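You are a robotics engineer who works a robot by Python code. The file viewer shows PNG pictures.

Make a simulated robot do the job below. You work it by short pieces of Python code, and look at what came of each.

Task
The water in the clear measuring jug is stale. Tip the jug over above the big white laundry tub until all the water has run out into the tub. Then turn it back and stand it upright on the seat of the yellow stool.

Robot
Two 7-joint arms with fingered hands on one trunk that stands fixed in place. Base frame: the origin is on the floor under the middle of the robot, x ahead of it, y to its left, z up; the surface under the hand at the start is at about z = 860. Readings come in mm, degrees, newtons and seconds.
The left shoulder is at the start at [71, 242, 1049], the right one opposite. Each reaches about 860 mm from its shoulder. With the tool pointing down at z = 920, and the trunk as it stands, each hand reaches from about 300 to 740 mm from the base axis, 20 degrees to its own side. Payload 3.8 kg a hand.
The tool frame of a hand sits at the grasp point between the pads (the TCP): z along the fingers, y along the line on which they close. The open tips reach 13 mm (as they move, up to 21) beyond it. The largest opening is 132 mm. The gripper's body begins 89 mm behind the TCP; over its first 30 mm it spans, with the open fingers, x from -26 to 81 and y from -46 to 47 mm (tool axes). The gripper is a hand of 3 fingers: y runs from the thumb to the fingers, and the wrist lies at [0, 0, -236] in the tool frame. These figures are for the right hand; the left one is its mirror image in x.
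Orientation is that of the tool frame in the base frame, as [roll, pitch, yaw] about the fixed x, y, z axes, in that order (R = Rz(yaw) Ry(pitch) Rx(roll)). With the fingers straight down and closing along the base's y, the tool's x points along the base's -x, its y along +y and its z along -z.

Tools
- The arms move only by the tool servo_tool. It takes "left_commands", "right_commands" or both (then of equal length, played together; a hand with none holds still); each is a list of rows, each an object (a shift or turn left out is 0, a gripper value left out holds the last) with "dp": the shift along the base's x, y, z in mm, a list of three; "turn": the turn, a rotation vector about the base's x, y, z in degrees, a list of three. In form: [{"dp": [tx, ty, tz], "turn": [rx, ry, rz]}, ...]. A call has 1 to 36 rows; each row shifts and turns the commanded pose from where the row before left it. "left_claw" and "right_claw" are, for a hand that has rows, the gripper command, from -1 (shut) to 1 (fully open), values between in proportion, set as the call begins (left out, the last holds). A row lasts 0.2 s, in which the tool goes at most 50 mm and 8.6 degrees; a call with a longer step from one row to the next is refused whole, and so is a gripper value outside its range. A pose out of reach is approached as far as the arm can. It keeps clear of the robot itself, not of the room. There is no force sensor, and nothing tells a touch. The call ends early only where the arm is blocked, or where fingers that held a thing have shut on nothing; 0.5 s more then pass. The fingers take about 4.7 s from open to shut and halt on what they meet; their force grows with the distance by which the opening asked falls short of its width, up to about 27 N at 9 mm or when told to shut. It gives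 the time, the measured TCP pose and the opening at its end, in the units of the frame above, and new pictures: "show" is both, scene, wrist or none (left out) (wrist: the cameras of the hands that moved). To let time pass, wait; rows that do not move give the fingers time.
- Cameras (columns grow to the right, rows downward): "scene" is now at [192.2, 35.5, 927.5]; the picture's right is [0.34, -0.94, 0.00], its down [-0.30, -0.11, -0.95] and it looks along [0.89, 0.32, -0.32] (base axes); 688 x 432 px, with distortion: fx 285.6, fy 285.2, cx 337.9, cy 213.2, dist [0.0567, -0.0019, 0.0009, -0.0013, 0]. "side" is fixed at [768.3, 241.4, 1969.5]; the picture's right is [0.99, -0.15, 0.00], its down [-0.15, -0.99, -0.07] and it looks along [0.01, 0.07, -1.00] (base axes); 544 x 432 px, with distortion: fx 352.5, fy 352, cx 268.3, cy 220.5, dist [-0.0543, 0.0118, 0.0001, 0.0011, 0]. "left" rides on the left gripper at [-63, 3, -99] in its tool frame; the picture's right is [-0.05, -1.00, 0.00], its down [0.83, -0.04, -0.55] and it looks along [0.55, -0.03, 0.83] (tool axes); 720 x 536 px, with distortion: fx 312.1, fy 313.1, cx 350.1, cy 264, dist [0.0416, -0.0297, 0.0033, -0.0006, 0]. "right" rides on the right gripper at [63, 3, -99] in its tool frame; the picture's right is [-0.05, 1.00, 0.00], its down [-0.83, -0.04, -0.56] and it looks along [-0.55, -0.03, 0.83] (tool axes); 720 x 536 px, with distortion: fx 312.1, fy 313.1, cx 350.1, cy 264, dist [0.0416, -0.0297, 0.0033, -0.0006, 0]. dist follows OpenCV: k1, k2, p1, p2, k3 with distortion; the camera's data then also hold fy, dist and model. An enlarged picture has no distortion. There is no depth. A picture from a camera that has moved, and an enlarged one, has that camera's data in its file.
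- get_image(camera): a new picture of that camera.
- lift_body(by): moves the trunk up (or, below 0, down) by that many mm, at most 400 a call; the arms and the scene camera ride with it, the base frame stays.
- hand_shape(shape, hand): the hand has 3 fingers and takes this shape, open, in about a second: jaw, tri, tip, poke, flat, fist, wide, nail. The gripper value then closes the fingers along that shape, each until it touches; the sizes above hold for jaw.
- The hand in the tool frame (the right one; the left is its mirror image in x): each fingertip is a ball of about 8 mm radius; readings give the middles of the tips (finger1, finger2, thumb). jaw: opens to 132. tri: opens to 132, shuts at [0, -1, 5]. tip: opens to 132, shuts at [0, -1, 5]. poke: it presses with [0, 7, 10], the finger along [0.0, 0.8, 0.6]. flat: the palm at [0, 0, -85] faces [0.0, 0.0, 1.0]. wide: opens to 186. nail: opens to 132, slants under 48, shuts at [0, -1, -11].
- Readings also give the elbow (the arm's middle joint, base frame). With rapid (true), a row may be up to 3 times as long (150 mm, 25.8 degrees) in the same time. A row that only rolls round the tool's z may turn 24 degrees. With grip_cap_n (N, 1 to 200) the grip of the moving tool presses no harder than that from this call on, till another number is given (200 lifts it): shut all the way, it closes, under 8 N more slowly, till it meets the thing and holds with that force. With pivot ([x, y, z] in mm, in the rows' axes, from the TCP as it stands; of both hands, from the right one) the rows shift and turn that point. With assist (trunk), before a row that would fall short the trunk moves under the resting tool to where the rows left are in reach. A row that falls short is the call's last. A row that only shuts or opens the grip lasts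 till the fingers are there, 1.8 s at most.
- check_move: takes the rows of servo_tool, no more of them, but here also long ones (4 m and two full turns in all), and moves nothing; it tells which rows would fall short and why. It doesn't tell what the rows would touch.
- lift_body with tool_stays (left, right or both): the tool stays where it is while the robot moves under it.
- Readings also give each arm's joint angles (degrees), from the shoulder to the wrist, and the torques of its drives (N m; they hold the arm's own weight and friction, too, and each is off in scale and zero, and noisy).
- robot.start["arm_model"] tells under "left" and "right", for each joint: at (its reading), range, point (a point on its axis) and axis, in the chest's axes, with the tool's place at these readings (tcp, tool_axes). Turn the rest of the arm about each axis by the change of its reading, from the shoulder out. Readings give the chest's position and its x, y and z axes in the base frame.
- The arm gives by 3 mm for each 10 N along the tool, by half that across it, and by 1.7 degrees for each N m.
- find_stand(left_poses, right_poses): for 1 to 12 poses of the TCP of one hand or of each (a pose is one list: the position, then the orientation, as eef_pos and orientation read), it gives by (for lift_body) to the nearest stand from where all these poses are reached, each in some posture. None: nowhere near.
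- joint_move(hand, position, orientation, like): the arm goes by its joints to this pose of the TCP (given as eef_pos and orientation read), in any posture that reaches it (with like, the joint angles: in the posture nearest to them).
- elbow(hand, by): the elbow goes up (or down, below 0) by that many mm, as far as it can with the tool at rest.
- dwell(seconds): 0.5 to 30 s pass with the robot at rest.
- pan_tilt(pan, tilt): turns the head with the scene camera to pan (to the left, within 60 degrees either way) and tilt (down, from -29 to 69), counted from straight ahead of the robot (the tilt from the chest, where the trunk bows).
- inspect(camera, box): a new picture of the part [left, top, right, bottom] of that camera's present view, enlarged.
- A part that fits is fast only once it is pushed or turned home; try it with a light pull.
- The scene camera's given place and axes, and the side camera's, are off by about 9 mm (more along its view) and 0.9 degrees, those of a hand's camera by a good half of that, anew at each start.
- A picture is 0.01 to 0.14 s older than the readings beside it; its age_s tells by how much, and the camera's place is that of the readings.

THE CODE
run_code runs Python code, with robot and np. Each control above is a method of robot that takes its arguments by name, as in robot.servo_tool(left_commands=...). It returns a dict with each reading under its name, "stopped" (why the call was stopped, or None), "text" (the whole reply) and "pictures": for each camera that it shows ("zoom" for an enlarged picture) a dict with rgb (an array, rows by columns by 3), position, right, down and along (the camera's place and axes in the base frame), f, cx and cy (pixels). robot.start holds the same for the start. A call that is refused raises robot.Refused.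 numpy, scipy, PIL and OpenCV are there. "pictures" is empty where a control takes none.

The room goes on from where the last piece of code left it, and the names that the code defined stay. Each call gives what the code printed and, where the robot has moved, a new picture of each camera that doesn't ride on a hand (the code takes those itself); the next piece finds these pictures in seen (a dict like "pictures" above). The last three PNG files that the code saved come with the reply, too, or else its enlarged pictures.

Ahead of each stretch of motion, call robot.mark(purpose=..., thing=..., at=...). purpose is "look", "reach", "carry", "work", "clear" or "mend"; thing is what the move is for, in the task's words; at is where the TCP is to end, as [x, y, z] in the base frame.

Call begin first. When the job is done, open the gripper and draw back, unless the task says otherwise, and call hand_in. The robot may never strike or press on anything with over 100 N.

Request:
begin()

```text
The code runs in /workdir/runs/start0.
t: 0.0
left_eef_pos: [332.7, 287.7, 1170.9]
left_orientation: [-180.0, 0.1, -179.9]
left_grip_width: 132.0
left_shape: jaw
left_fingertips: [[-11.9, 73.4, 4.7], [11.9, 74.1, 5.2], [0.1, -75.5, 4.0]]
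left_joint angles: [26.1, 132.6, 44.4, 99.8, -38.6, 112.0, -43.9]
left_joint torques: [5.53, 7.96, 3.64, -3.26, 0.0, -0.03, -0.08]
left_elbow: [133.4, 468.8, 1273.8]
right_eef_pos: [435.4, -45.6, 1097.4]
right_orientation: [-180.0, -0.1, 179.9]
right_grip_width: 131.6
right_shape: jaw
right_fingertips: [[12.4, 74.7, 5.4], [-11.9, 74.0, 5.3], [0.2, -74.8, 3.9]]
right_joint angles: [135.8, 48.9, -59.4, 92.5, 115.0, -112.8, -7.4]
right_joint torques: [14.6, 2.97, 5.01, -2.38, 0.02, 0.06, -0.04]
right_elbow: [375.5, -309.4, 1206.3]
trunk travel left (down, up): [-362.0, 119.0]
chest position: [45.1, 0.4, 1062.1]
chest axes: [[0.8827, 0.0, -0.4699], [0.0, 1.0, 0.0], [0.4699, 0.0, 0.8827]]
head pan, tilt: [19.7, 18.8]
at 0 s; pictures: scene, side
```

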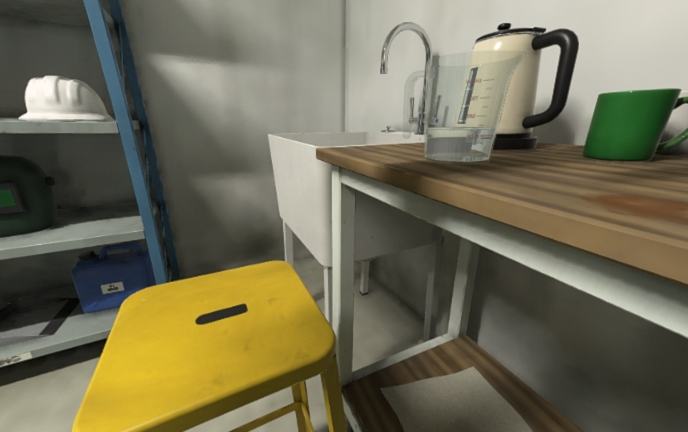

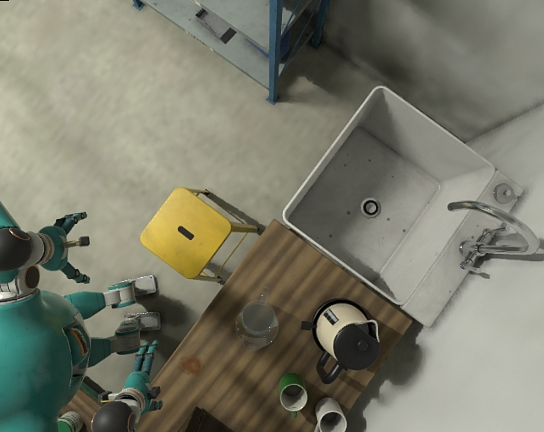

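```python
import json
s=robot.start
for k,v in s.items():
    if k not in('pictures','text'): print(k, v)
for k,v in s['pictures'].items():
    print(k,{a:b for a,b in v.items() if a!='rgb'})
from PIL import Image
a=robot.inspect(camera='scene',box=[380,20,560,180]); Image.fromarray(a['pictures']['zoom']['rgb']).save('a.png')
b=robot.inspect(camera='side',box=[215,275,305,365]); Image.fromarray(b['pictures']['zoom']['rgb']).save('b.png')
for z in (a,b): print({k:v for k,v in z['pictures']['zoom'].items() if k!='rgb'}, z['pictures']['zoom']['rgb'].shape)
```

```text
stopped None
t 0.0
left_eef_pos [332.7, 287.7, 1170.9]
left_orientation [-180.0, 0.1, -179.9]
left_grip_width 132.0
left_shape jaw
left_fingertips [[-11.9, 73.4, 4.7], [11.9, 74.1, 5.2], [0.1, -75.5, 4.0]]
left_joint angles [26.1, 132.6, 44.4, 99.8, -38.6, 112.0, -43.9]
left_joint torques [5.53, 7.96, 3.64, -3.26, 0.0, -0.03, -0.08]
left_elbow [133.4, 468.8, 1273.8]
right_eef_pos [435.4, -45.6, 1097.4]
right_orientation [-180.0, -0.1, 179.9]
right_grip_width 131.6
right_shape jaw
right_fingertips [[12.4, 74.7, 5.4], [-11.9, 74.0, 5.3], [0.2, -74.8, 3.9]]
right_joint angles [135.8, 48.9, -59.4, 92.5, 115.0, -112.8, -7.4]
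right_joint torques [14.6, 2.97, 5.01, -2.38, 0.02, 0.06, -0.04]
right_elbow [375.5, -309.4, 1206.3]
trunk travel left (down, up) [-362.0, 119.0]
chest position [45.1, 0.4, 1062.1]
chest axes [[0.8827, 0.0, -0.4699], [0.0, 1.0, 0.0], [0.4699, 0.0, 0.8827]]
head pan, tilt [19.7, 18.8]
arm_model {'left': {'at': [26.05, 132.63, 44.39, 99.79, -38.63, 112.05, -43.93], 'range': [[-66.0, 170.0], [-23.0, 147.0], [-147.0, 147.0], [2.0, 144.0], [-164.0, 164.0], [-115.0, 115.0], [-172.0, 172.0]], 'point': [[20.0, 173.9, 0.0], [29.0, 242.3, 2.0], [10.7, 314.7, 63.5], [-21.1, 467.4, 229.2], [12.5, 423.0, 311.9], [91.7, 288.1, 440.2], [117.6, 288.1, 391.7]], 'axis': [[0.0, -0.9553, -0.2955], [0.8984, -0.1298, 0.4196], [0.1887, -0.7486, -0.6356], [0.9118, 0.3739, -0.1696], [-0.3914, 0.6668, -0.6342], [0.635, 0.6945, 0.3384], [-0.4704, 0.0002, 0.8824]], 'slides': [False, False, False, False, False, False, False], 'tcp': [202.9, 288.0, 231.7], 'tool_axes': [[-0.8824, -0.0009, -0.4704], [-0.0007, 1.0, -0.0006], [0.4704, -0.0002, -0.8824]]}, 'right': {'at': [135.84, 48.86, -59.45, 92.52, 115.04, -112.76, -7.45], 'range': [[-66.0, 170.0], [-23.0, 147.0], [-147.0, 147.0], [2.0, 144.0], [-164.0, 164.0], [-115.0, 115.0], [-172.0, 172.0]], 'point': [[20.0, -173.9, 0.0], [34.2, -232.6, 33.5], [91.6, -263.6, 104.9], [223.9, -309.5, 284.3], [234.1, -230.8, 344.7], [218.8, -45.8, 425.4], [244.7, -45.8, 376.8]], 'axis': [[0.0, -0.9553, 0.2955], [0.7174, -0.2059, -0.6656], [0.5929, -0.3212, 0.7384], [-0.8038, -0.2926, 0.5181], [-0.0756, 0.9139, 0.3988], [0.8749, -0.131, 0.4663], [0.4704, 0.0006, -0.8825]], 'slides': [False, False, False, False, False, False, False], 'tcp': [330.0, -45.7, 216.8], 'tool_axes': [[-0.8825, 0.0014, -0.4704], [0.0009, 1.0, 0.0012], [0.4704, 0.0006, -0.8825]]}}
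scene {'position': array([192.2,  35.5, 927.5]), 'right': array([ 0.3364, -0.9417,  0.    ]), 'down': array([-0.3028, -0.1082, -0.9469]), 'along': array([ 0.8917,  0.3186, -0.3216]), 'f': 285.6, 'cx': 337.9, 'cy': 213.2, 'fy': 285.2, 'dist': array([ 0.0567, -0.0019,  0.0009, -0.0013,  0.    ]), 'model': 'radial', 'age_s': 0.032}
right {'position': array([ 373.6,  -41.1, 1196.6]), 'right': array([0.0539, 0.9986, 0.0015]), 'down': array([ 0.8309, -0.0456,  0.5546]), 'along': array([ 0.5538, -0.0286, -0.8322]), 'f': 312.1, 'cx': 350.1, 'cy': 264.0, 'fy': 313.1, 'dist': array([ 0.0416, -0.0297,  0.0033, -0.0006,  0.    ]), 'model': 'radial', 'age_s': 0.026}
left {'position': array([ 393.2,  290.3, 1269.2]), 'right': array([ 0.0536, -0.9986,  0.0016]), 'down': array([-0.8307, -0.0437,  0.5549]), 'along': array([-0.554 , -0.0311, -0.8319]), 'f': 312.1, 'cx': 350.1, 'cy': 264.0, 'fy': 313.1, 'dist': array([ 0.0416, -0.0297,  0.0033, -0.0006,  0.    ]), 'model': 'radial', 'age_s': 0.046}
side {'position': array([ 768.3,  241.4, 1969.5]), 'right': array([ 0.9893, -0.1461,  0.    ]), 'down': array([-0.1458, -0.987 , -0.0669]), 'along': array([ 0.0098,  0.0662, -0.9978]), 'f': 352.5, 'cx': 268.3, 'cy': 220.5, 'fy': 352.0, 'dist': array([-0.0543,  0.0118,  0.0001,  0.0011,  0.    ]), 'model': 'radial', 'age_s': 0.09}
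{'position': array([192.2,  35.5, 927.5]), 'right': array([ 0.3364, -0.9417,  0.    ]), 'down': array([-0.3028, -0.1082, -0.9469]), 'along': array([ 0.8917,  0.3186, -0.3216]), 'f': 790.1, 'cx': -11.6, 'cy': 522.8, 'age_s': 0.032} (433, 688, 3)
{'position': array([ 768.3,  241.4, 1969.5]), 'right': array([ 0.9893, -0.1461,  0.    ]), 'down': array([-0.1458, -0.987 , -0.0669]), 'along': array([ 0.0098,  0.0662, -0.9978]), 'f': 1676.4, 'cx': 312.1, 'cy': -260.2, 'age_s': 0.09} (435, 544, 3)
at 0 s; pictures: a.png, b.png
```

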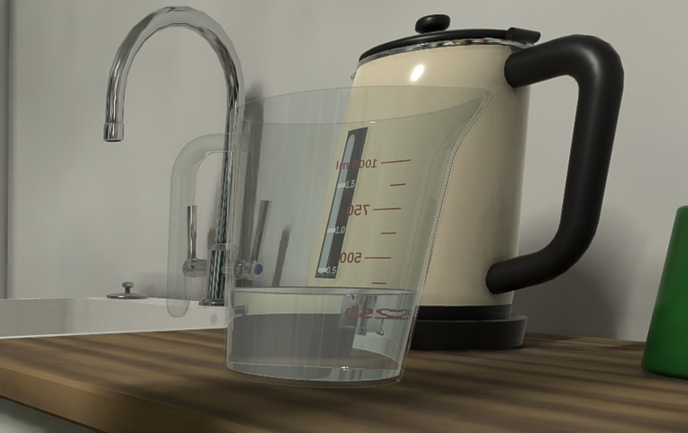

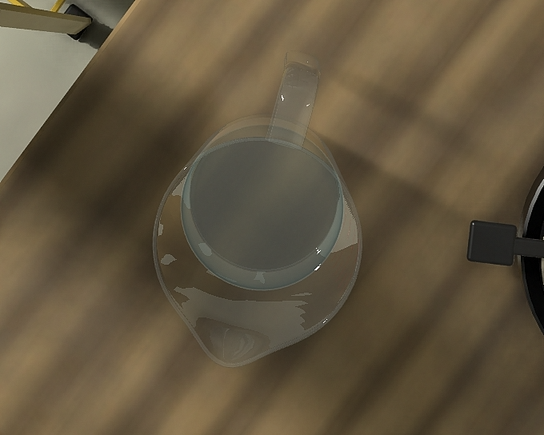

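```python
import cv2
from scipy.spatial.transform import Rotation as Rot
def ray(c,u,v):
    if 'dist' in c and c['dist'] is not None:
        K=np.array([[c['f'],0,c['cx']],[0,c.get('fy',c['f']),c['cy']],[0,0,1]])
        x,y=cv2.undistortPoints(np.array([[[u,v]]],float),K,np.array(c['dist'],float))[0,0]
    else:
        x,y=(u-c['cx'])/c['f'],(v-c['cy'])/c['f']
    d=np.array(c['along'])+x*np.array(c['right'])+y*np.array(c['down'])
    return np.array(c['position'],float),d/np.linalg.norm(d)
def atz(c,u,v,z):
    o,d=ray(c,u,v); return o+d*(z-o[2])/d[2]
def proj(c,P):
    P=np.atleast_2d(np.array(P,float))-np.array(c['position'])
    Q=np.stack([P@c['right'],P@c['down'],P@c['along']],1)
    K=np.array([[c['f'],0,c['cx']],[0,c.get('fy',c['f']),c['cy']],[0,0,1]])
    D=np.array(c['dist'],float) if c.get('dist') is not None else np.zeros(5)
    return cv2.projectPoints(Q,np.zeros(3),np.zeros(3),K,D)[0][:,0]
def tri(*obs):
    A=np.zeros((3,3));b=np.zeros(3);rs=[]
    for c,u,v in obs:
        o,d=ray(c,u,v);M=np.eye(3)-np.outer(d,d);A+=M;b+=M@o;rs.append((o,M))
    p=np.linalg.solve(A,b)
    return p.round(1),[round(float(np.linalg.norm(M@(p-o))),1) for o,M in rs]
def save(c,n,k=1):
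    im=Image.fromarray(c['rgb'])
    if k!=1: im=im.resize((int(im.width*k),int(im.height*k)),Image.LANCZOS)
    im.save(n)
zs=a['pictures']['zoom']; zd=b['pictures']['zoom']
r0=robot.get_image(camera='right')['pictures']['right']
l0=robot.get_image(camera='left')['pictures']['left']
save(r0,'r.png');save(l0,'l.png');save(s['pictures']['side'],'side.png',2)
```

```text
at 0 s; pictures: r.png, l.png, side.png
```

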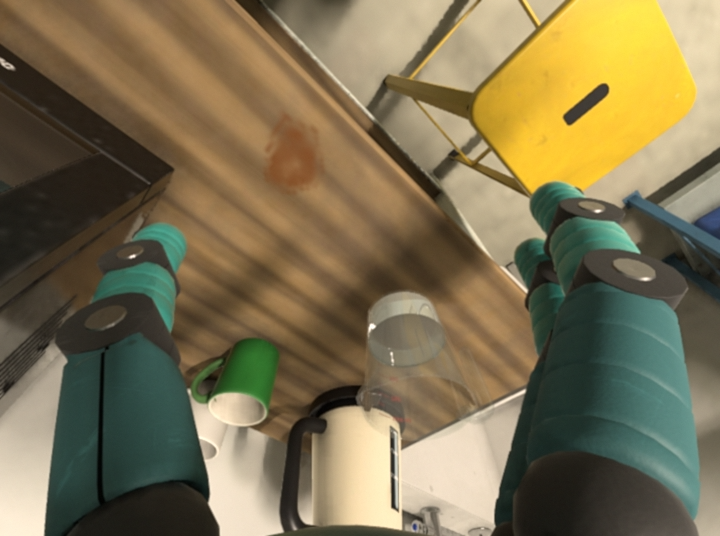

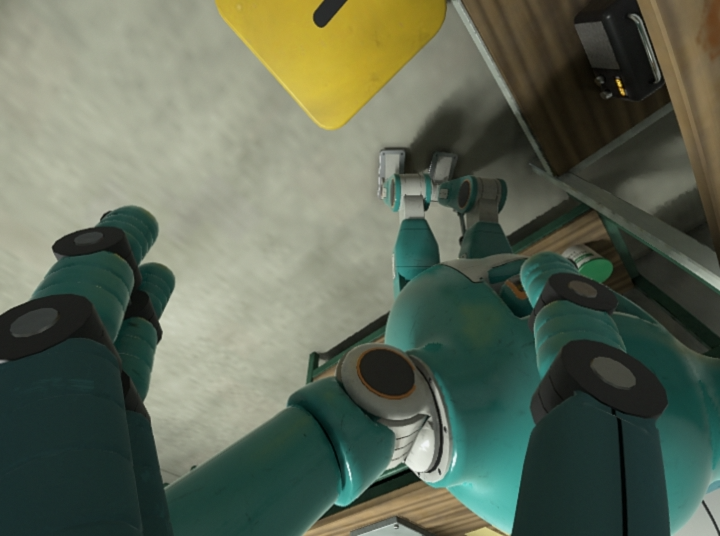

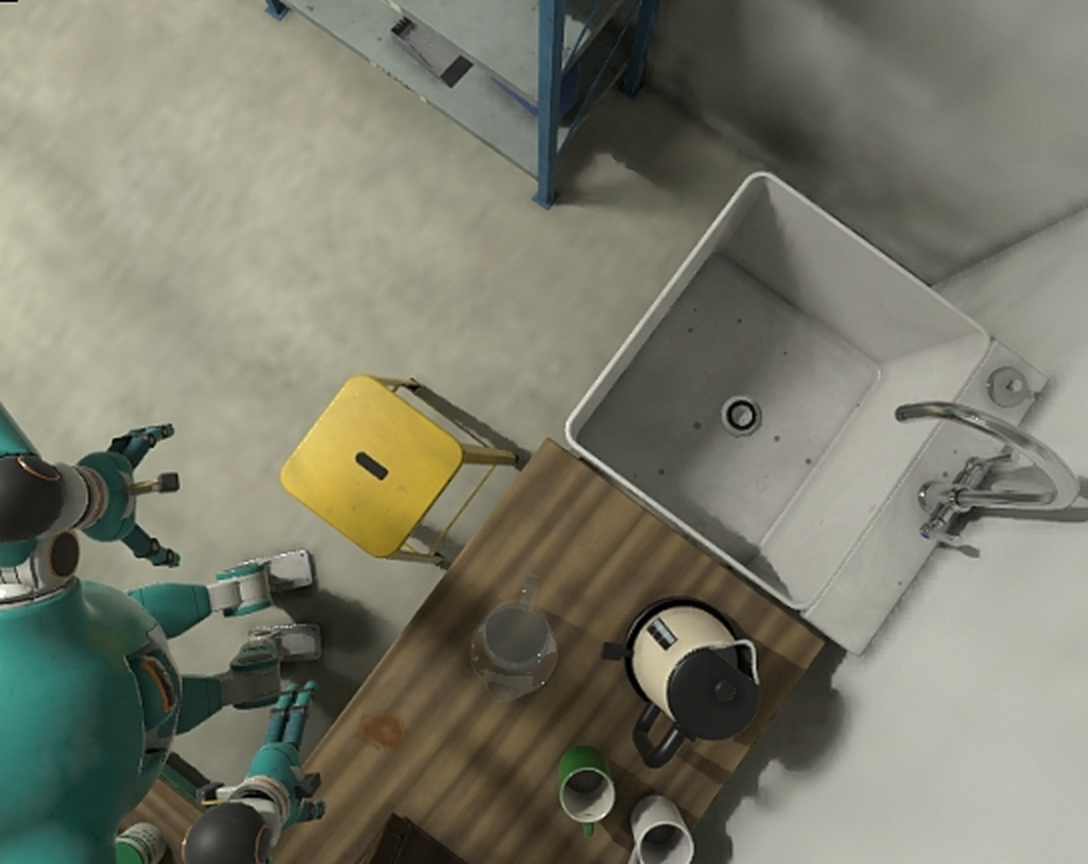

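```python
sc=s['pictures']['scene']; sd=s['pictures']['side']
zr=robot.inspect(camera='right',box=[335,275,505,445])['pictures']['zoom']; save(zr,'zr.png')
print({k:v for k,v in zr.items() if k!='rgb'})
print('slot',tri((sc,221.5,314),(sd,185.7,232.5),(r0,586,104)))
print('slot sc/r',tri((sc,221.5,314),(r0,586,104)))
print('slot sc/sd',tri((sc,221.5,314),(sd,185.7,232.5)))
print('slot end',tri((sc,195,321),(sd,178,227),(r0,606,86),(l0,316,25)))
print('stain',tri((sd,190.5,364.5),(r0,292,154)), atz(sd,190.5,364.5,860), atz(r0,292,154,860))
print('table corner',tri((sc,317,149),(sd,274,218.5)),atz(sd,274,218.5,860))
print('tub corner far',tri((sc,268,134),(sd,380,86)))
for n,p in dict(t1=(283,214),t2=(381,86),t3=(495,168),t4=(401,305),drain=(370,207)).items():
    print(n,atz(sd,*p,880).round())
print('tap',tri((sc,383.5,73),(sd,449,206)))
print('jug base', atz(r0,404,320,860), atz(zs,315,386,860), atz(zd,263,195,860))
```

```text
{'position': array([ 373.6,  -41.1, 1196.6]), 'right': array([0.0539, 0.9986, 0.0015]), 'down': array([ 0.8309, -0.0456,  0.5546]), 'along': array([ 0.5538, -0.0286, -0.8322]), 'f': 1009.5, 'cx': 135.8, 'cy': -34.4, 'age_s': 0.026}
slot (array([466. , 324.6, 647.4]), [9.0, 5.2, 7.8])
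slot sc/r (array([456.9, 308.3, 664.3]), [5.0, 5.0])
slot sc/sd (array([470.8, 325. , 647.1]), [6.0, 6.0])
slot end (array([437.3, 346.5, 649.2]), [10.9, 8.9, 3.4, 9.6])
stain (array([ 464.7, -109.3,  821.8]), [4.0, 4.0]) [474.26996011 -93.696553   860.        ] [ 456.38017043 -105.9134738   860.        ]
table corner (array([801. , 311.8, 856.6]), [7.7, 7.7]) [797.91682344 318.64909625 860.        ]
tub corner far (array([1208.2,  696.3,  859. ]), [4.0, 4.0])
t1 [827. 327. 880.]
t2 [1201.  691.  880.]
t3 [1520.  375.  880.]
t4 [1145.   -4.  880.]
drain [1099.  309.  880.]
tap (array([1253.6,  261.2, 1061.2]), [9.3, 9.3])
jug base [700.01828251  20.96428967 860.        ] [655.976265    13.26471047 860.        ] [704.12455399  25.68976603 860.        ]
at 0 s; pictures: zr.png
```

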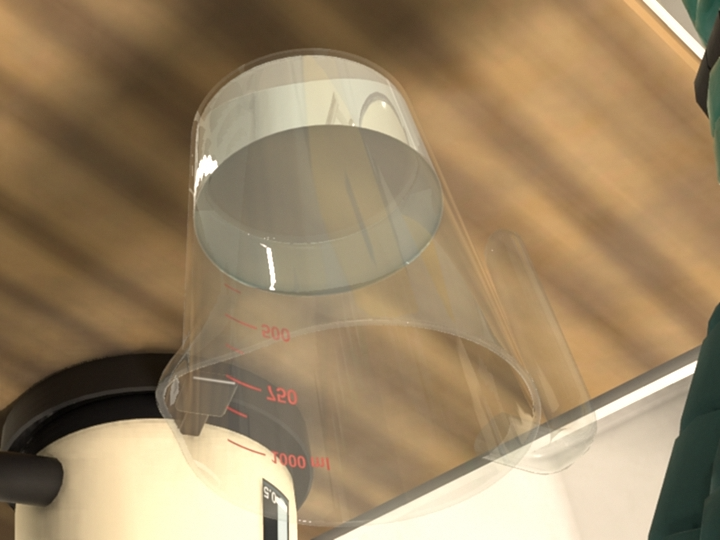

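```python
def zoom(cam,box): return robot.inspect(camera=cam,box=box)['pictures']['zoom']
z1=zoom('scene',[60,240,360,432]); z2=zoom('side',[130,175,260,295]); z3=zoom('right',[450,0,720,210]); z4=zoom('left',[200,0,470,150]); z5=zoom('side',[40,200,180,420])
def mont(cs,n):
    W=sum(c['rgb'].shape[1] for c in cs);H=max(c['rgb'].shape[0] for c in cs)
    im=Image.new('RGB',(W,H));x=0
    for c in cs: im.paste(Image.fromarray(c['rgb']),(x,0));print(n,x,c['rgb'].shape);x+=c['rgb'].shape[1]
    im.save(n)
mont([z1,z2],'m1.png');mont([z3,z4],'m2.png');
z5=zoom('side',[40,200,110,295]);z6=zoom('side',[110,330,185,420]);mont([z5,z6],'m3.png')
```

```text
m1.png 0 (433, 688, 3)
m1.png 688 (435, 544, 3)
m2.png 0 (540, 720, 3)
m2.png 720 (540, 720, 3)
m3.png 0 (435, 544, 3)
m3.png 544 (435, 544, 3)
at 0 s; pictures: m1.png, m2.png, m3.png
```

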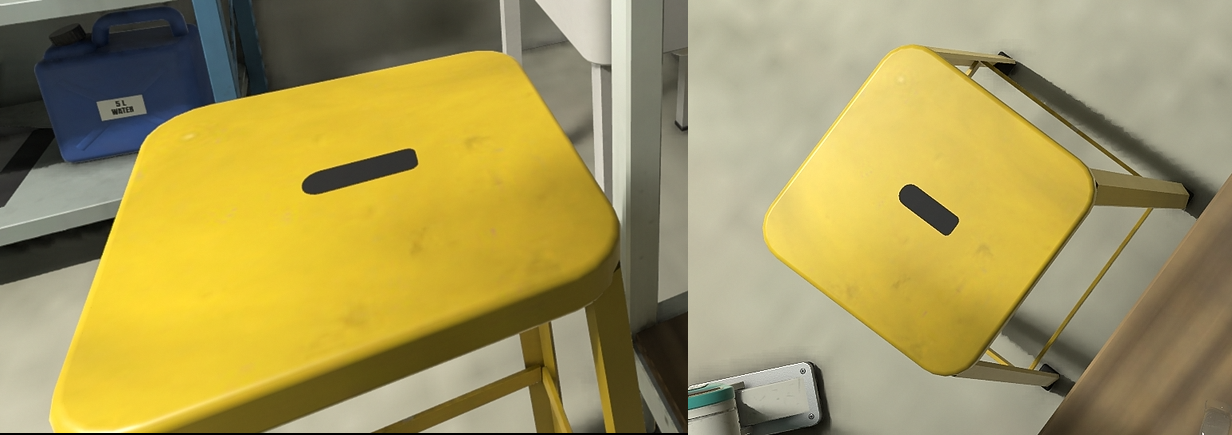

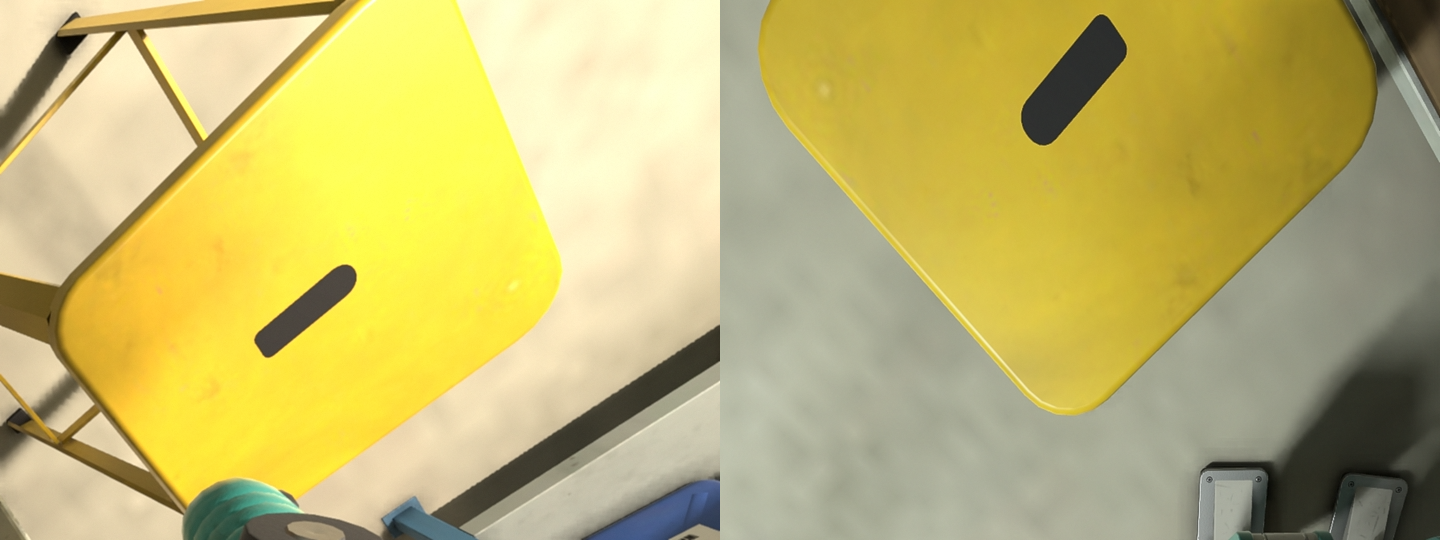

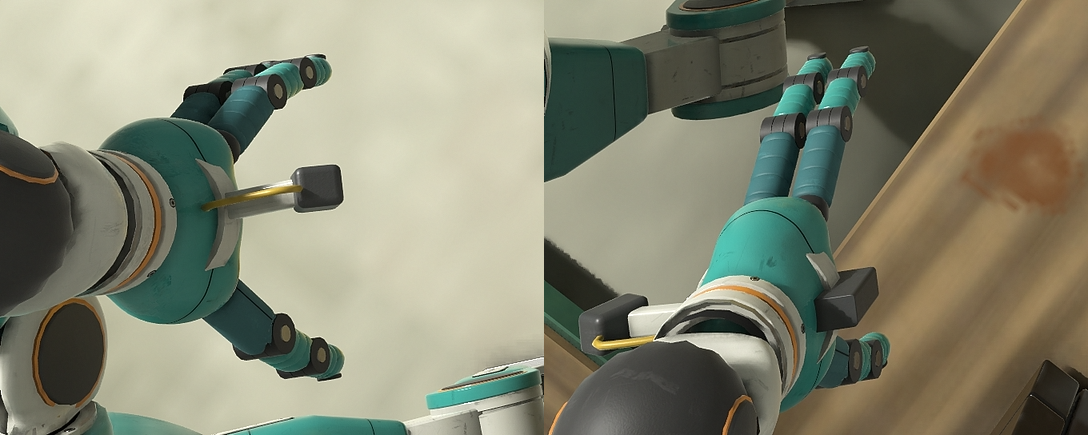

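```python
from scipy.optimize import least_squares
def R_of(o): return Rot.from_euler('xyz',o,degrees=True).as_matrix()
def tips(rd,h): return np.array(rd[h+'_eef_pos'])+np.array(rd[h+'_fingertips'])@R_of(rd[h+'_orientation']).T
print(tips(s,'left'),proj(z5,tips(s,'left')),tips(s,'right'),proj(z6,tips(s,'right')))
obs={
'slotA':[('sc',z1,302,187),('sd',z2,901-688,190),('r',z3,353,269),('l',z4,1029-720,138)],
'slotB':[('sc',z1,417,157),('sd',z2,954-688,229),('r',z3,260,349),('l',z4,1116-720,31)],
'spot':[('sc',z1,188,136),('r',z3,513,287),('l',z4,824-720,90)],
'spout':[('sc',zs,492,91),('sd',zd,227,365),('r',zr,158,405)],
'stain':[('sd',z6,1022-544,165),('r',r0,292,154),('sc',sc,650,207)],
'tcorner':[('sc',sc,317,149),('sd',sd,274,218.5)],
'tubfar':[('sc',sc,268,134),('sd',sd,379,86)],
'tap':[('sc',zs,113,140),('sd',sd,449,206)],
'knob':[('sc',zs,433,20),('sd',sd,363,345.5)],
'hend':[('sc',zs,177,314),('r',zr,497,235)],
}
known=[('sd',z5,323,70,tips(s,'left')[0]),('sd',z5,334,360,tips(s,'left')[2]),('sd',z6,820-544,66,tips(s,'right')[0]),('sd',z6,863-544,61,tips(s,'right')[1]),('sd',z6,877-544,348,tips(s,'right')[2])]
cams=['sc','sd','r','l']; sig={'sc':(6,0.6),'sd':(7,0.6),'r':(3.5,.35),'l':(3.5,.35)}
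def adj(c,p):
    R=Rot.from_rotvec(np.radians(p[3:])).as_matrix(); d=dict(c); d['position']=np.array(c['position'])+p[:3]
    for k in('right','down','along'): d[k]=R@np.array(c[k])
    return d
names=list(obs)
x0=np.concatenate([np.zeros(24)]+[tri(*[o[1:] for o in obs[n]])[0] for n in names])
base_f={'sc':285,'sd':352,'r':312,'l':312}
def res(x):
    P={c:x[6*i:6*i+6] for i,c in enumerate(cams)}; r=[]
    for c in cams: r+=list(P[c][:3]/sig[c][0])+list(P[c][3:]/sig[c][1])
    for i,n in enumerate(names):
        X=x[24+3*i:27+3*i]
        for c,C,u,v in obs[n]:
            w=0.7*C['f']/base_f[c]*(1 if n not in('stain','hend','tubfar') else (3 if not (n=='stain' and c=='sc') else 15))
            r+=list((proj(adj(C,P[c]),X)[0]-[u,v])/w)
        if n in('stain','tcorner'): r.append((X[2]-860)/4)
    for c,C,u,v,X in known: r+=list((proj(adj(C,P[c]),X)[0]-[u,v])/(0.8*C['f']/base_f[c]))
    return np.array(r)
sol=least_squares(res,x0,loss='soft_l1'); x=sol.x
CP={c:x[6*i:6*i+6] for i,c in enumerate(cams)}
for c in cams: print(c,CP[c].round(2))
for i,n in enumerate(names): print(n,x[24+3*i:27+3*i].round(1))
print(res(x).round(1))
```

```text
[[ 344.48005968  361.1206719  1166.22077657]
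 [ 320.67978311  361.7791336  1165.67923851]
 [ 332.7387539   212.19995265 1166.89983156]] [[299.4409547   88.46014282]
 [253.66339965  94.03809093]
 [308.07856585 382.57599898]] [[ 423.12098904   29.12154471 1092.0216503 ]
 [ 447.41986782   28.37913406 1092.07923866]
 [ 435.06264328 -120.39952513 1093.50035501]] [[253.42465504  92.81802791]
 [299.07468107  87.41681415]
 [309.99726872 379.47727899]]
sc [-15.39   1.48   2.29   0.25  -0.12   0.13]
sd [-1.81 -6.64  6.31 -0.24  0.47 -0.13]
r [-0.1  -0.76 -0.26 -0.17  0.04  0.48]
l [ 0.52 -1.3  -0.55 -0.13 -0.05 -0.14]
slotA [428.7 341.1 655.7]
slotB [478.  293.  655.8]
spot [444.7 457.7 654.8]
spout [ 668.2  -48.4 1006.2]
stain [ 456.8 -107.5  860.1]
tcorner [787.3 307.6 860.9]
tubfar [1189.2  688.4  866. ]
tap [1240.6  257.7 1066.8]
knob [ 951.7  -48.9 1102. ]
hend [723.4 100.7 893.7]
[-2.6  0.2  0.4  0.4 -0.2  0.2 -0.3 -0.9  0.9 -0.4  0.8 -0.2 -0.  -0.2
 -0.1 -0.5  0.1  1.4  0.1 -0.4 -0.2 -0.4 -0.1 -0.4 -0.2  0.1  0.1  0.1
  0.1 -0.   0.2 -0.2 -0.5 -0.4 -0.  -0.2 -0.8  0.4 -0.1  0.4  0.3  0.2
  0.2 -0.4  0.  -0.3  0.3 -0.   0.2 -0.3  0.1 -0.  -0.5 -0.2 -0.2  0.1
 -0.3  0.2  0.  -0.   0.1  0.   0.   0.2  0.6  0.  -0.3 -0.4 -0.8  0.
  0.2  0.5  0.1 -0.   0.  -0.2  0.3  0.1  0.3  0.  -0.1  0.  -0.3  0.1
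 -0.1  0.1  0.4  0.  -0.1  0.2]
at 0 s; pictures: none, as the robot has not moved
```

```python
ZS=adj(zs,CP['sc']);ZD=adj(zd,CP['sd']);ZR=adj(zr,CP['r']);SC=adj(sc,CP['sc']);SD=adj(sd,CP['sd']);R0=adj(r0,CP['r'])
th=np.linspace(0,2*np.pi,1440)
def circ(p): return np.stack([p[0]+p[3]*np.cos(th),p[1]+p[3]*np.sin(th),p[2]+0*th],1)
def fitc(pts,p0):
    def f(p):
        r=[]
        for C,L in pts:
            q=proj(C,circ(p))
            for uv in L: r.append(np.linalg.norm(q-uv,axis=1).min())
        return r
    so=least_squares(f,p0,diff_step=1e-4,loss='soft_l1');print(so.x.round(1),np.round(so.fun,1));return so.x
water=fitc([(ZR,[(195,220),(340,125),(441,200),(300,294),(240,151),(405,263),(420,156),(220,269)]),(ZD,[(182,212),(343,212),(262,290),(262,139)]),(ZS,[(233,289),(416,292),(325,294)])],[700,20,905,49])
rim=fitc([(ZR,[(375,319),(539,410),(470,337),(300,329),(400,518),(510,468)]),(ZD,[(153,240),(362,238),(163,197)]),(ZS,[(244,100),(340,88)])],[700,20,1006,60])
basec=fitc([(ZR,[(315,49),(240,70),(385,73),(203,105),(300,244)]),(ZD,[(265,116),(215,135)]),(ZS,[(227,366),(315,387),(401,377),(260,381)])],[700,20,860,46])
print('handle top outer',tri((ZS,185,142),(ZR,580,455),(ZD,299,75)))
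print('handle',atz(ZD,303,52,894),atz(ZD,287,145,985),atz(ZD,270,140,985),atz(ZD,304,148,985))
for n,p in dict(t1=(283,214),t2=(381,86),t3=(495,168),t4=(401,305)).items():
    print(n,atz(SD,*p,868).round())
print('drain',atz(SD,370,207,540))
print('kettle base',atz(SD,342,327,880),'switch',atz(SD,302,326,900),'spout',atz(SD,376,322,1080),'handle',atz(SD,326,380,1070))
print('green mug',atz(SD,293,397,955), 'table edge',atz(SD,225,283,860),atz(SD,155,376,860))
print('faucet base',atz(SD,468,248,880))
Z2=adj(z2,CP['sd'])
for p in [(905,45),(1096,183),(955,376),(763,235)]: print(atz(Z2,p[0]-688,p[1],653).round())
from PIL import ImageDraw
def over(C,curves):
    im=Image.fromarray(C['rgb']).copy();d=ImageDraw.Draw(im)
    for c in curves:
        for u,v in proj(C,c): d.ellipse([u-1,v-1,u+1,v+1],fill=(255,0,0))
    return {'rgb':np.array(im)}
cv=[circ(p)[::24] for p in(water,rim,basec)]
mont([over(ZS,cv),over(ZR,cv),over(ZD,cv)],'m1.png')
```

```text
[689.1  16.9 910.8  49.6] [ 0.5  0.7  0.8  1.5  0.9  0.8  0.7  0.3  7.   9.8  3.3 12.4  0.9  0.3
  0.8]
[ 694.1   16.  1002.1   60.1] [ 0.9  1.9  0.8  0.2  3.5  0.2  1.6  0.5  1.8 12.6  9.7]
[692.6  17.5 863.   50.4] [ 3.3  0.4  0.4  1.6 25.6  4.9  5.6  1.5  1.   0.9  0.4]
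handle top outer (array([730.1, 103.9, 994.2]), [3.8, 4.0, 1.8])
handle [733.01598811 105.13045396 894.        ] [718.63955588  64.25332726 985.        ] [709.24819403  68.56160539 985.        ] [728.19662834  61.08615415 985.        ]
t1 [817. 317. 868.]
t2 [1197.  684.  868.]
t3 [1517.  363.  868.]
t4 [1139.  -20.  868.]
drain [1189.30565729  316.89667129  540.        ]
kettle base [943.55271923 -55.51215039 880.        ] switch [821.44020827 -29.06942538 900.        ] spout [ 998.00556106   -3.37592731 1080.        ] handle [ 852.20252597 -131.07671451 1070.        ]
green mug [ 762.77874236 -211.19233525  955.        ] table edge [604.32628355 129.1573318  860.        ] [ 343.0268124  -127.93150981  860.        ]
faucet base [1374.41952472  124.24471142  880.        ]
[452. 493. 653.]
[631. 318. 653.]
[458. 141. 653.]
[278. 316. 653.]
m1.png 0 (433, 688, 3)
m1.png 688 (540, 720, 3)
m1.png 1408 (435, 544, 3)
at 0 s; pictures: m1.png
```

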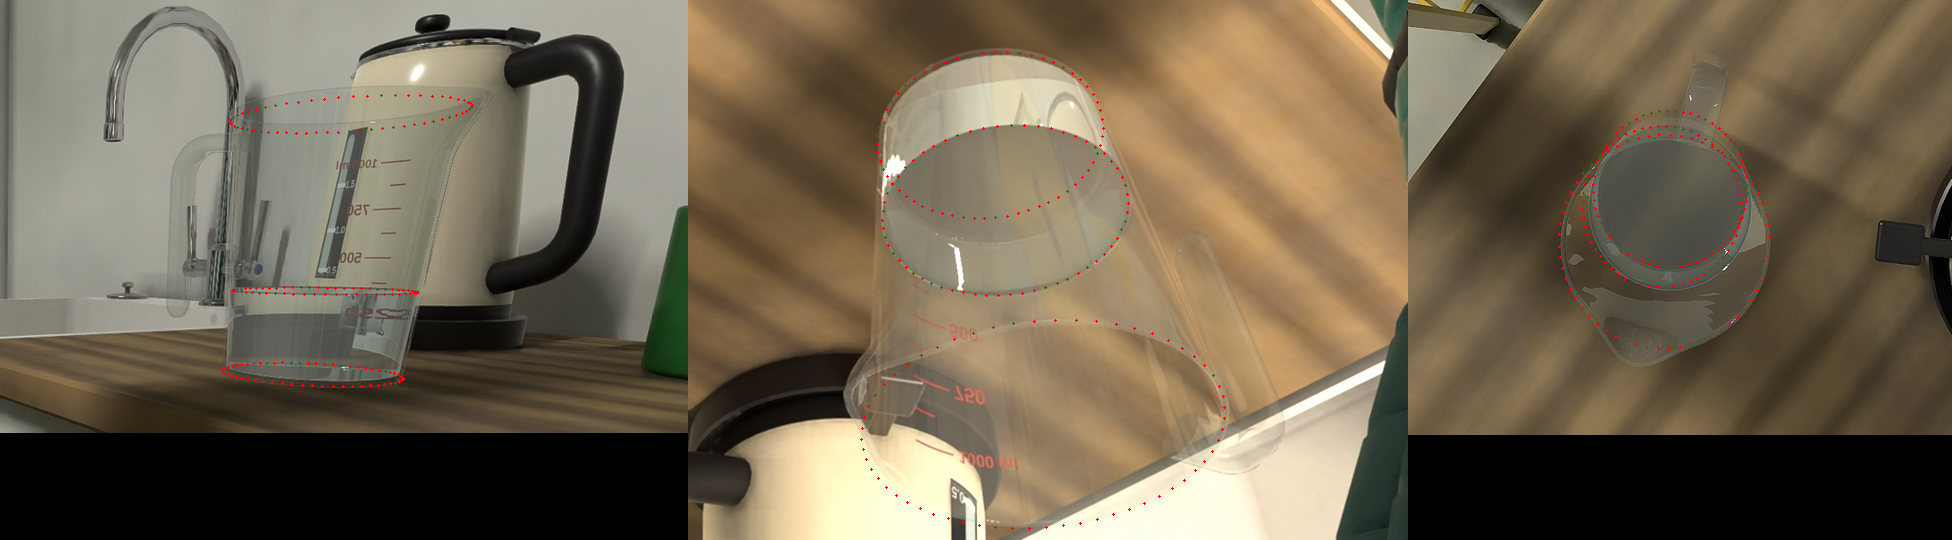

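```python
def Rside(az,pit=0):
    a=np.radians(az);p=np.radians(pit)
    z=np.array([np.cos(a)*np.cos(p),np.sin(a)*np.cos(p),-np.sin(p)]);y=np.array([-np.sin(a),np.cos(a),0]);return np.stack([np.cross(y,z),y,z],1)
import warnings; warnings.filterwarnings('ignore')
def eul(R): return [float(v) for v in Rot.from_matrix(R).as_euler('xyz',degrees=True)]
def pose(p,R): return [float(v) for v in p]+eul(R)
print(robot.find_stand(left_poses=[pose([693,16,935],Rside(-58,5))]))
for z in (950,1050):
  for xx in (880,910,940,970,1000,1040):
    r=robot.find_stand(left_poses=[pose([xx,350,z],Rside(7,5))]);print(z,xx,r['text'][:200])
```

```text
{'stopped': None, 'text': 'by: -100.0', 'by': -100.0, 'pictures': {}}
950 880 by: -200.0
950 910 by: -200.0
950 940 by: None
950 970 by: None
950 1000 by: None
950 1040 by: None
1050 880 by: 0.0
1050 910 by: None
1050 940 by: None
1050 970 by: None
1050 1000 by: None
1050 1040 by: None
at 0 s; pictures: scene, side
```

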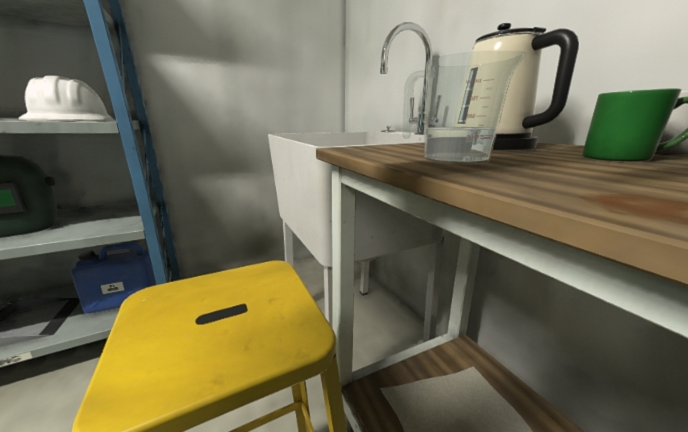

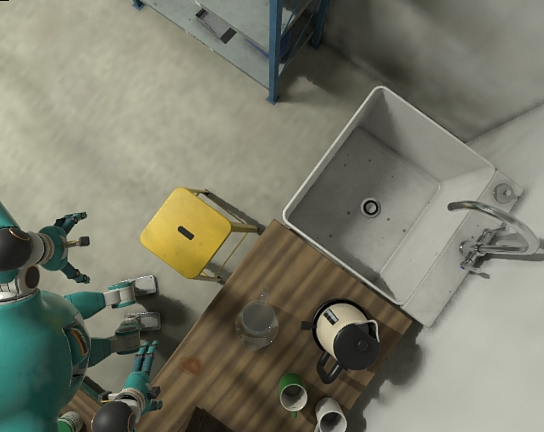

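```python
AM=s['arm_model']
def chest(rd): return np.array(rd['chest position']),np.array(rd['chest axes']).T
def rodr(a,t):
    K=np.array([[0,-a[2],a[1]],[a[2],0,-a[0]],[-a[1],a[0],0]]);return np.eye(3)+np.sin(t)*K+(1-np.cos(t))*K@K
def fk(q,ch,h='left'):
    m=AM[h];R=np.eye(3);t=np.zeros(3);pts=[]
    for i in range(7):
        p=np.array(m['point'][i]);a=np.array(m['axis'][i]);a=a/np.linalg.norm(a)
        pts.append(R@p+t)
        Ri=rodr(a,np.radians(q[i]-m['at'][i]));t=t+R@(p-Ri@p);R=R@Ri
    P=R@np.array(m['tcp'])+t;Rt=R@np.array(m['tool_axes']).T
    return ch[0]+ch[1]@P,ch[1]@Rt,np.array([ch[0]+ch[1]@p for p in pts])
ch0=chest(s)
P,R,pts=fk(s['left_joint angles'],ch0);print(P,R.round(3),pts.round())
print(np.linalg.norm(pts[3]-pts[1]),np.linalg.norm(pts[5]-pts[3]))
def maxx(y,z,R):
    lo,hi=700,1000;by=None
    while hi-lo>4:
        m=(lo+hi)/2;r=robot.find_stand(left_poses=[pose([m,y,z],R)])['by']
        if r is None: hi=m
        else: lo=m;by=r
    return lo,by
for z in (800,900,950,1000,1050,1100,1150): print(z,maxx(330,z,Rside(0,0)))
```

```text
[ 333.03484283  288.16072857 1171.446752  ] [[-1.    -0.001  0.002]
 [-0.001  1.    -0.002]
 [-0.002 -0.002 -1.   ]] [[  63.  174. 1053.]
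 [  72.  243. 1050.]
 [  84.  315. 1113.]
 [ 134.  468. 1274.]
 [ 203.  424. 1332.]
 [ 333.  289. 1408.]
 [ 333.  289. 1353.]]
323.72516774193394 298.9838511725496
800 (957.8125, -300.0)
900 (939.0625, -300.0)
950 (920.3125, -200.0)
1000 (910.9375, -200.0)
1050 (899.21875, -100.0)
1100 (889.84375, 0.0)
1150 (882.8125, 0.0)
at 0 s; pictures: scene, side
```

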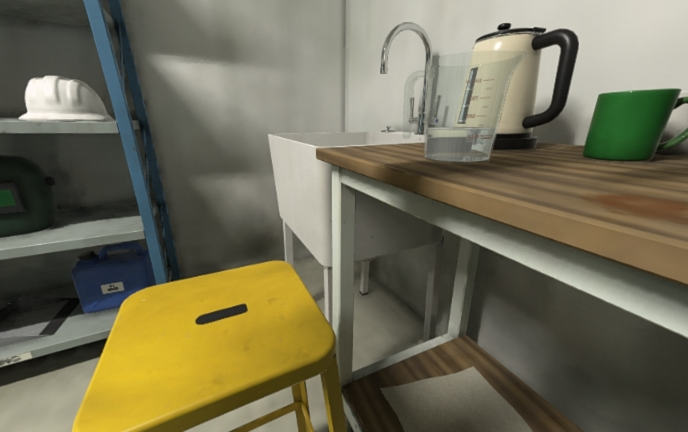

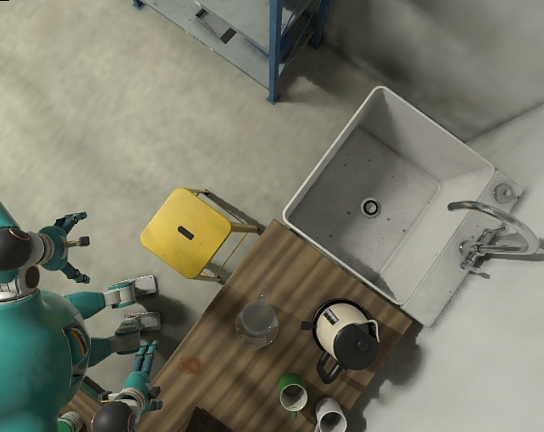

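```python
z7=zoom('side',[262,150,382,280]);z8=zoom('scene',[255,110,435,220]);z9=zoom('side',[60,330,300,432])
mont([z7,z8],'m1.png');save(z9,'m2.png',1.5)
def rows_to(p0,R0_,plist):
    out=[]
    for p,R in plist:
        out.append({'dp':[float(v) for v in np.array(p)-p0],'turn':[float(v) for v in np.degrees(Rot.from_matrix(R@R0_.T).as_rotvec())]});p0=np.array(p,float);R0_=R
    return out
pL=np.array(s['left_eef_pos']);RL=R_of(s['left_orientation'])
Rg=Rside(-45,0);pg=np.array([693,16,935.])
pl=[(pg-140*Rg[:,2],Rg),(pg,Rg),(pg+[0,0,50],Rg),([780,300,1000],Rside(0)),([850,330,1000],Rside(6))]+[([x,330,1000],Rside(6)) for x in range(870,950,10)]
r=robot.check_move(left_commands=rows_to(pL,RL,pl));print(r)
print('box',atz(R0,173,170,860),atz(R0,0,48,860))
```

```text
m1.png 0 (435, 544, 3)
m1.png 544 (433, 688, 3)
{'stopped': None, 'text': 'left hand would fall short: row 1, 2, 3, 4, 5, 6, 7, 8, 9, 10, 11, 12, 13 (row 1: joint 5 at its end (1 is at the shoulder); short by 93.0 mm and 23.0 degrees; another posture of the arm reaches the last pose; with assist the robot looks for a place from which the rows are in reach)\nleft fingertips at the last pose, as now bent (base frame): [[937.0, 404.0, 1011.0], [937.0, 404.0, 987.0], [951.0, 256.0, 999.0]]', 'left hand would fall short': 'row 1, 2, 3, 4, 5, 6, 7, 8, 9, 10, 11, 12, 13 (row 1: joint 5 at its end (1 is at the shoulder); short by 93.0 mm and 23.0 degrees; another posture of the arm reaches the last pose; with assist the robot looks for a place from which the rows are in reach)', 'left fingertips at the last pose, as now bent (base frame)': [[937.0, 404.0, 1011.0], [937.0, 404.0, 987.0], [951.0, 256.0, 999.0]], 'pictures': {}}
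box [ 467.88735751 -236.22403301  860.        ] [ 347.73739846 -357.3014277   860.        ]
at 0 s; pictures: scene, side, m1.png, m2.png
```

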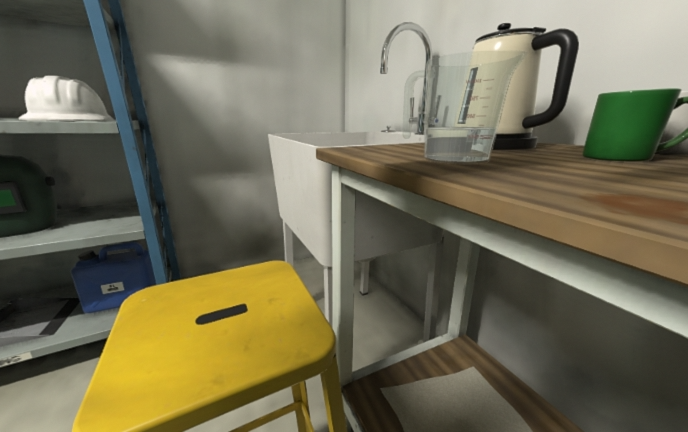

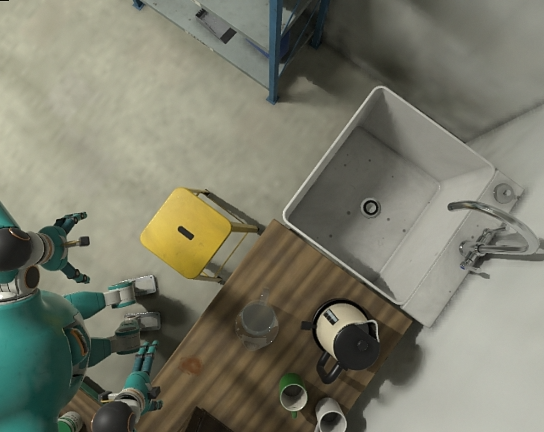

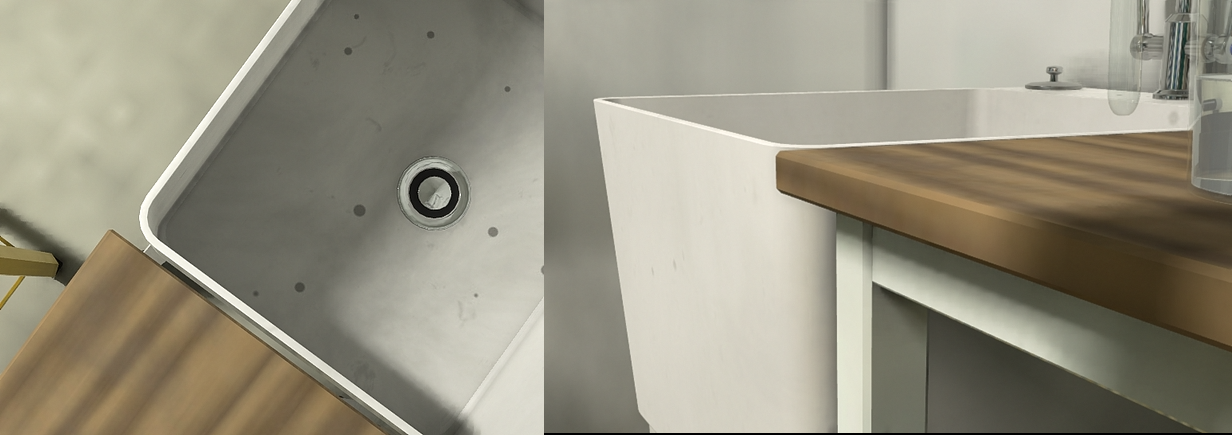

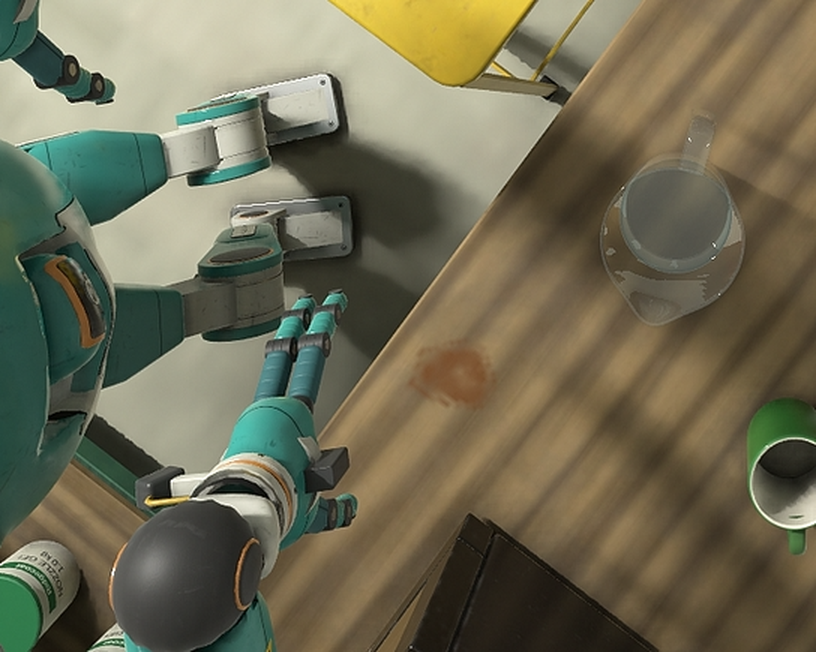

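```python
Z7=adj(z7,CP['sd']);Z8=adj(z8,CP['sc']);Z9=adj(z9,CP['sd'])
print('near corner',tri((Z7,140,215),(Z8,778-544,147)))
E=[atz(Z7,*p,863) for p in [(158,198),(300,0),(161,243),(425,434),(147,219)]];print(np.round(E))
def margins(p):
    d1=(E[1]-E[0])[:2];d1/=np.linalg.norm(d1);d2=(E[3]-E[2])[:2];d2/=np.linalg.norm(d2)
    return round(float((p[:2]-E[0][:2])@[d1[1],-d1[0]])),round(float((p[:2]-E[2][:2])@[-d2[1],d2[0]]))
print(margins(np.array([925,325.])))
print('box top',tri((Z9,497/1.5,533/1.5),(R0,-60,330)), [atz(Z9,480/1.5,520/1.5,z).round() for z in (860,1000,1100)])
rng=np.array(AM['left']['range'])
def ik(p,R,q0,ch=ch0,wq=0.002,elb=None):
    q0=np.array(q0,float)
    def f(q):
        P,Rt,pts=fk(q,ch)
        r=np.concatenate([P-p,np.degrees(Rot.from_matrix(Rt@R.T).as_rotvec())*4,wq*(q-q0)])
        if elb is not None: r=np.append(r,0.01*(pts[3][2]-elb))
        return r
    so=least_squares(f,np.clip(q0,rng[:,0]+1,rng[:,1]-1),bounds=(rng[:,0],rng[:,1]))
    return so.x,np.linalg.norm(so.fun[:6])
qs=s['left_joint angles']
def Rz(a): return Rot.from_euler('z',a,degrees=True).as_matrix()
for name,p,R in [('pre',pg-130*Rg[:,2],Rg),('grasp',pg,Rg),('pour0',[860,390,980],Rside(24)),('pour',[885,400,980],Rside(26)@Rz(90)),('place',[453,317,730],Rside(-30))]:
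    for elb in (750,850,950,1050,1150):
        q,e=ik(np.array(p,float),R,[60,60,30,80,-38,-30,-40],elb=elb)
        print(name,elb,q.round(),round(e,1),fk(q,ch0)[2][3].round())
```

```text
near corner (array([815.5, 319.2, 862.3]), [2.3, 2.3])
[[ 836.  331.  863.]
 [1000.  499.  863.]
 [ 832.  288.  863.]
 [1050.   73.  863.]
 [ 822.  312.  863.]]
(68, 92)
box top (array([ 498. , -199.4, 1078.8]), [49.2, 49.2]) [array([ 468., -245.,  860.]), array([ 506., -185., 1000.]), array([ 532., -142., 1100.])]
pre 750 [  43.   16.   10.  117. -117.   53. -123.] 0.0 [196. 306. 756.]
pre 850 [  45.   51.  -15.  117. -122.   20.  -92.] 0.0 [212. 457. 850.]
pre 950 [  52.   64.  -30.  117. -164.    9.  -41.] 0.0 [231. 493. 915.]
pre 1050 [  52.   64.  -30.  117. -164.    9.  -41.] 0.0 [231. 493. 915.]
pre 1150 [  52.   64.  -30.  117. -164.    9.  -41.] 0.1 [231. 493. 915.]
grasp 750 [  60.    6.    7.   95. -126.   48. -130.] 0.0 [269. 225. 788.]
grasp 850 [  64.   37.  -25.   95. -128.   20.  -94.] 0.0 [303. 364. 850.]
grasp 950 [  73.   49.  -44.   96. -164.   11.  -43.] 0.0 [325. 403. 911.]
grasp 1050 [  73.   49.  -44.   96. -164.   10.  -43.] 0.0 [325. 403. 911.]
grasp 1150 [  73.   49.  -44.   96. -164.   10.  -43.] 0.1 [325. 403. 911.]
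pour0 750 [ 104.   -1.   86.   61. -164.   12. -172.] 6.3 [387. 144. 969.]
pour0 850 [ 104.   -1.   86.   61. -164.   12. -172.] 6.3 [387. 144. 969.]
pour0 950 [ 104.   -1.   86.   61. -164.   12. -172.] 6.3 [387. 144. 969.]
pour0 1050 [ 104.   -1.   86.   61. -164.   12. -172.] 6.3 [387. 144. 969.]
pour0 1150 [ 104.   -1.   86.   61. -164.   12. -172.] 6.3 [387. 144. 969.]
pour 750 [ 86.  21.  21.  47. -52. -26.  48.] 0.0 [381. 266. 922.]
pour 850 [ 86.  21.  21.  47. -52. -26.  48.] 0.0 [381. 265. 922.]
pour 950 [ 86.  37. -19.  47. -34. -38.  72.] 0.0 [378. 332. 946.]
pour 1050 [105.  52. -86.  48.  -4. -47. 108.] 0.0 [ 388.  363. 1044.]
pour 1150 [ 126.   42. -147.   47.   23.  -43.  141.] 0.0 [ 405.  304. 1114.]
place 750 [  -1.   53.   -7.  106. -164.  -26.  -65.] 0.0 [-10. 499. 867.]
place 850 [  -1.   53.   -7.  106. -164.  -26.  -65.] 0.0 [-10. 499. 867.]
place 950 [  12.   77.  -38.  107. -115.  -45. -101.] 0.0 [ 81. 550. 949.]
place 1050 [  86.   78. -139.  107.  -86.  -86. -109.] 0.0 [ 264.  508. 1020.]
place 1150 [  91.   74. -147.  107.  -83.  -91. -109.] 0.0 [ 284.  493. 1021.]
at 0 s; pictures: none, as the robot has not moved
```

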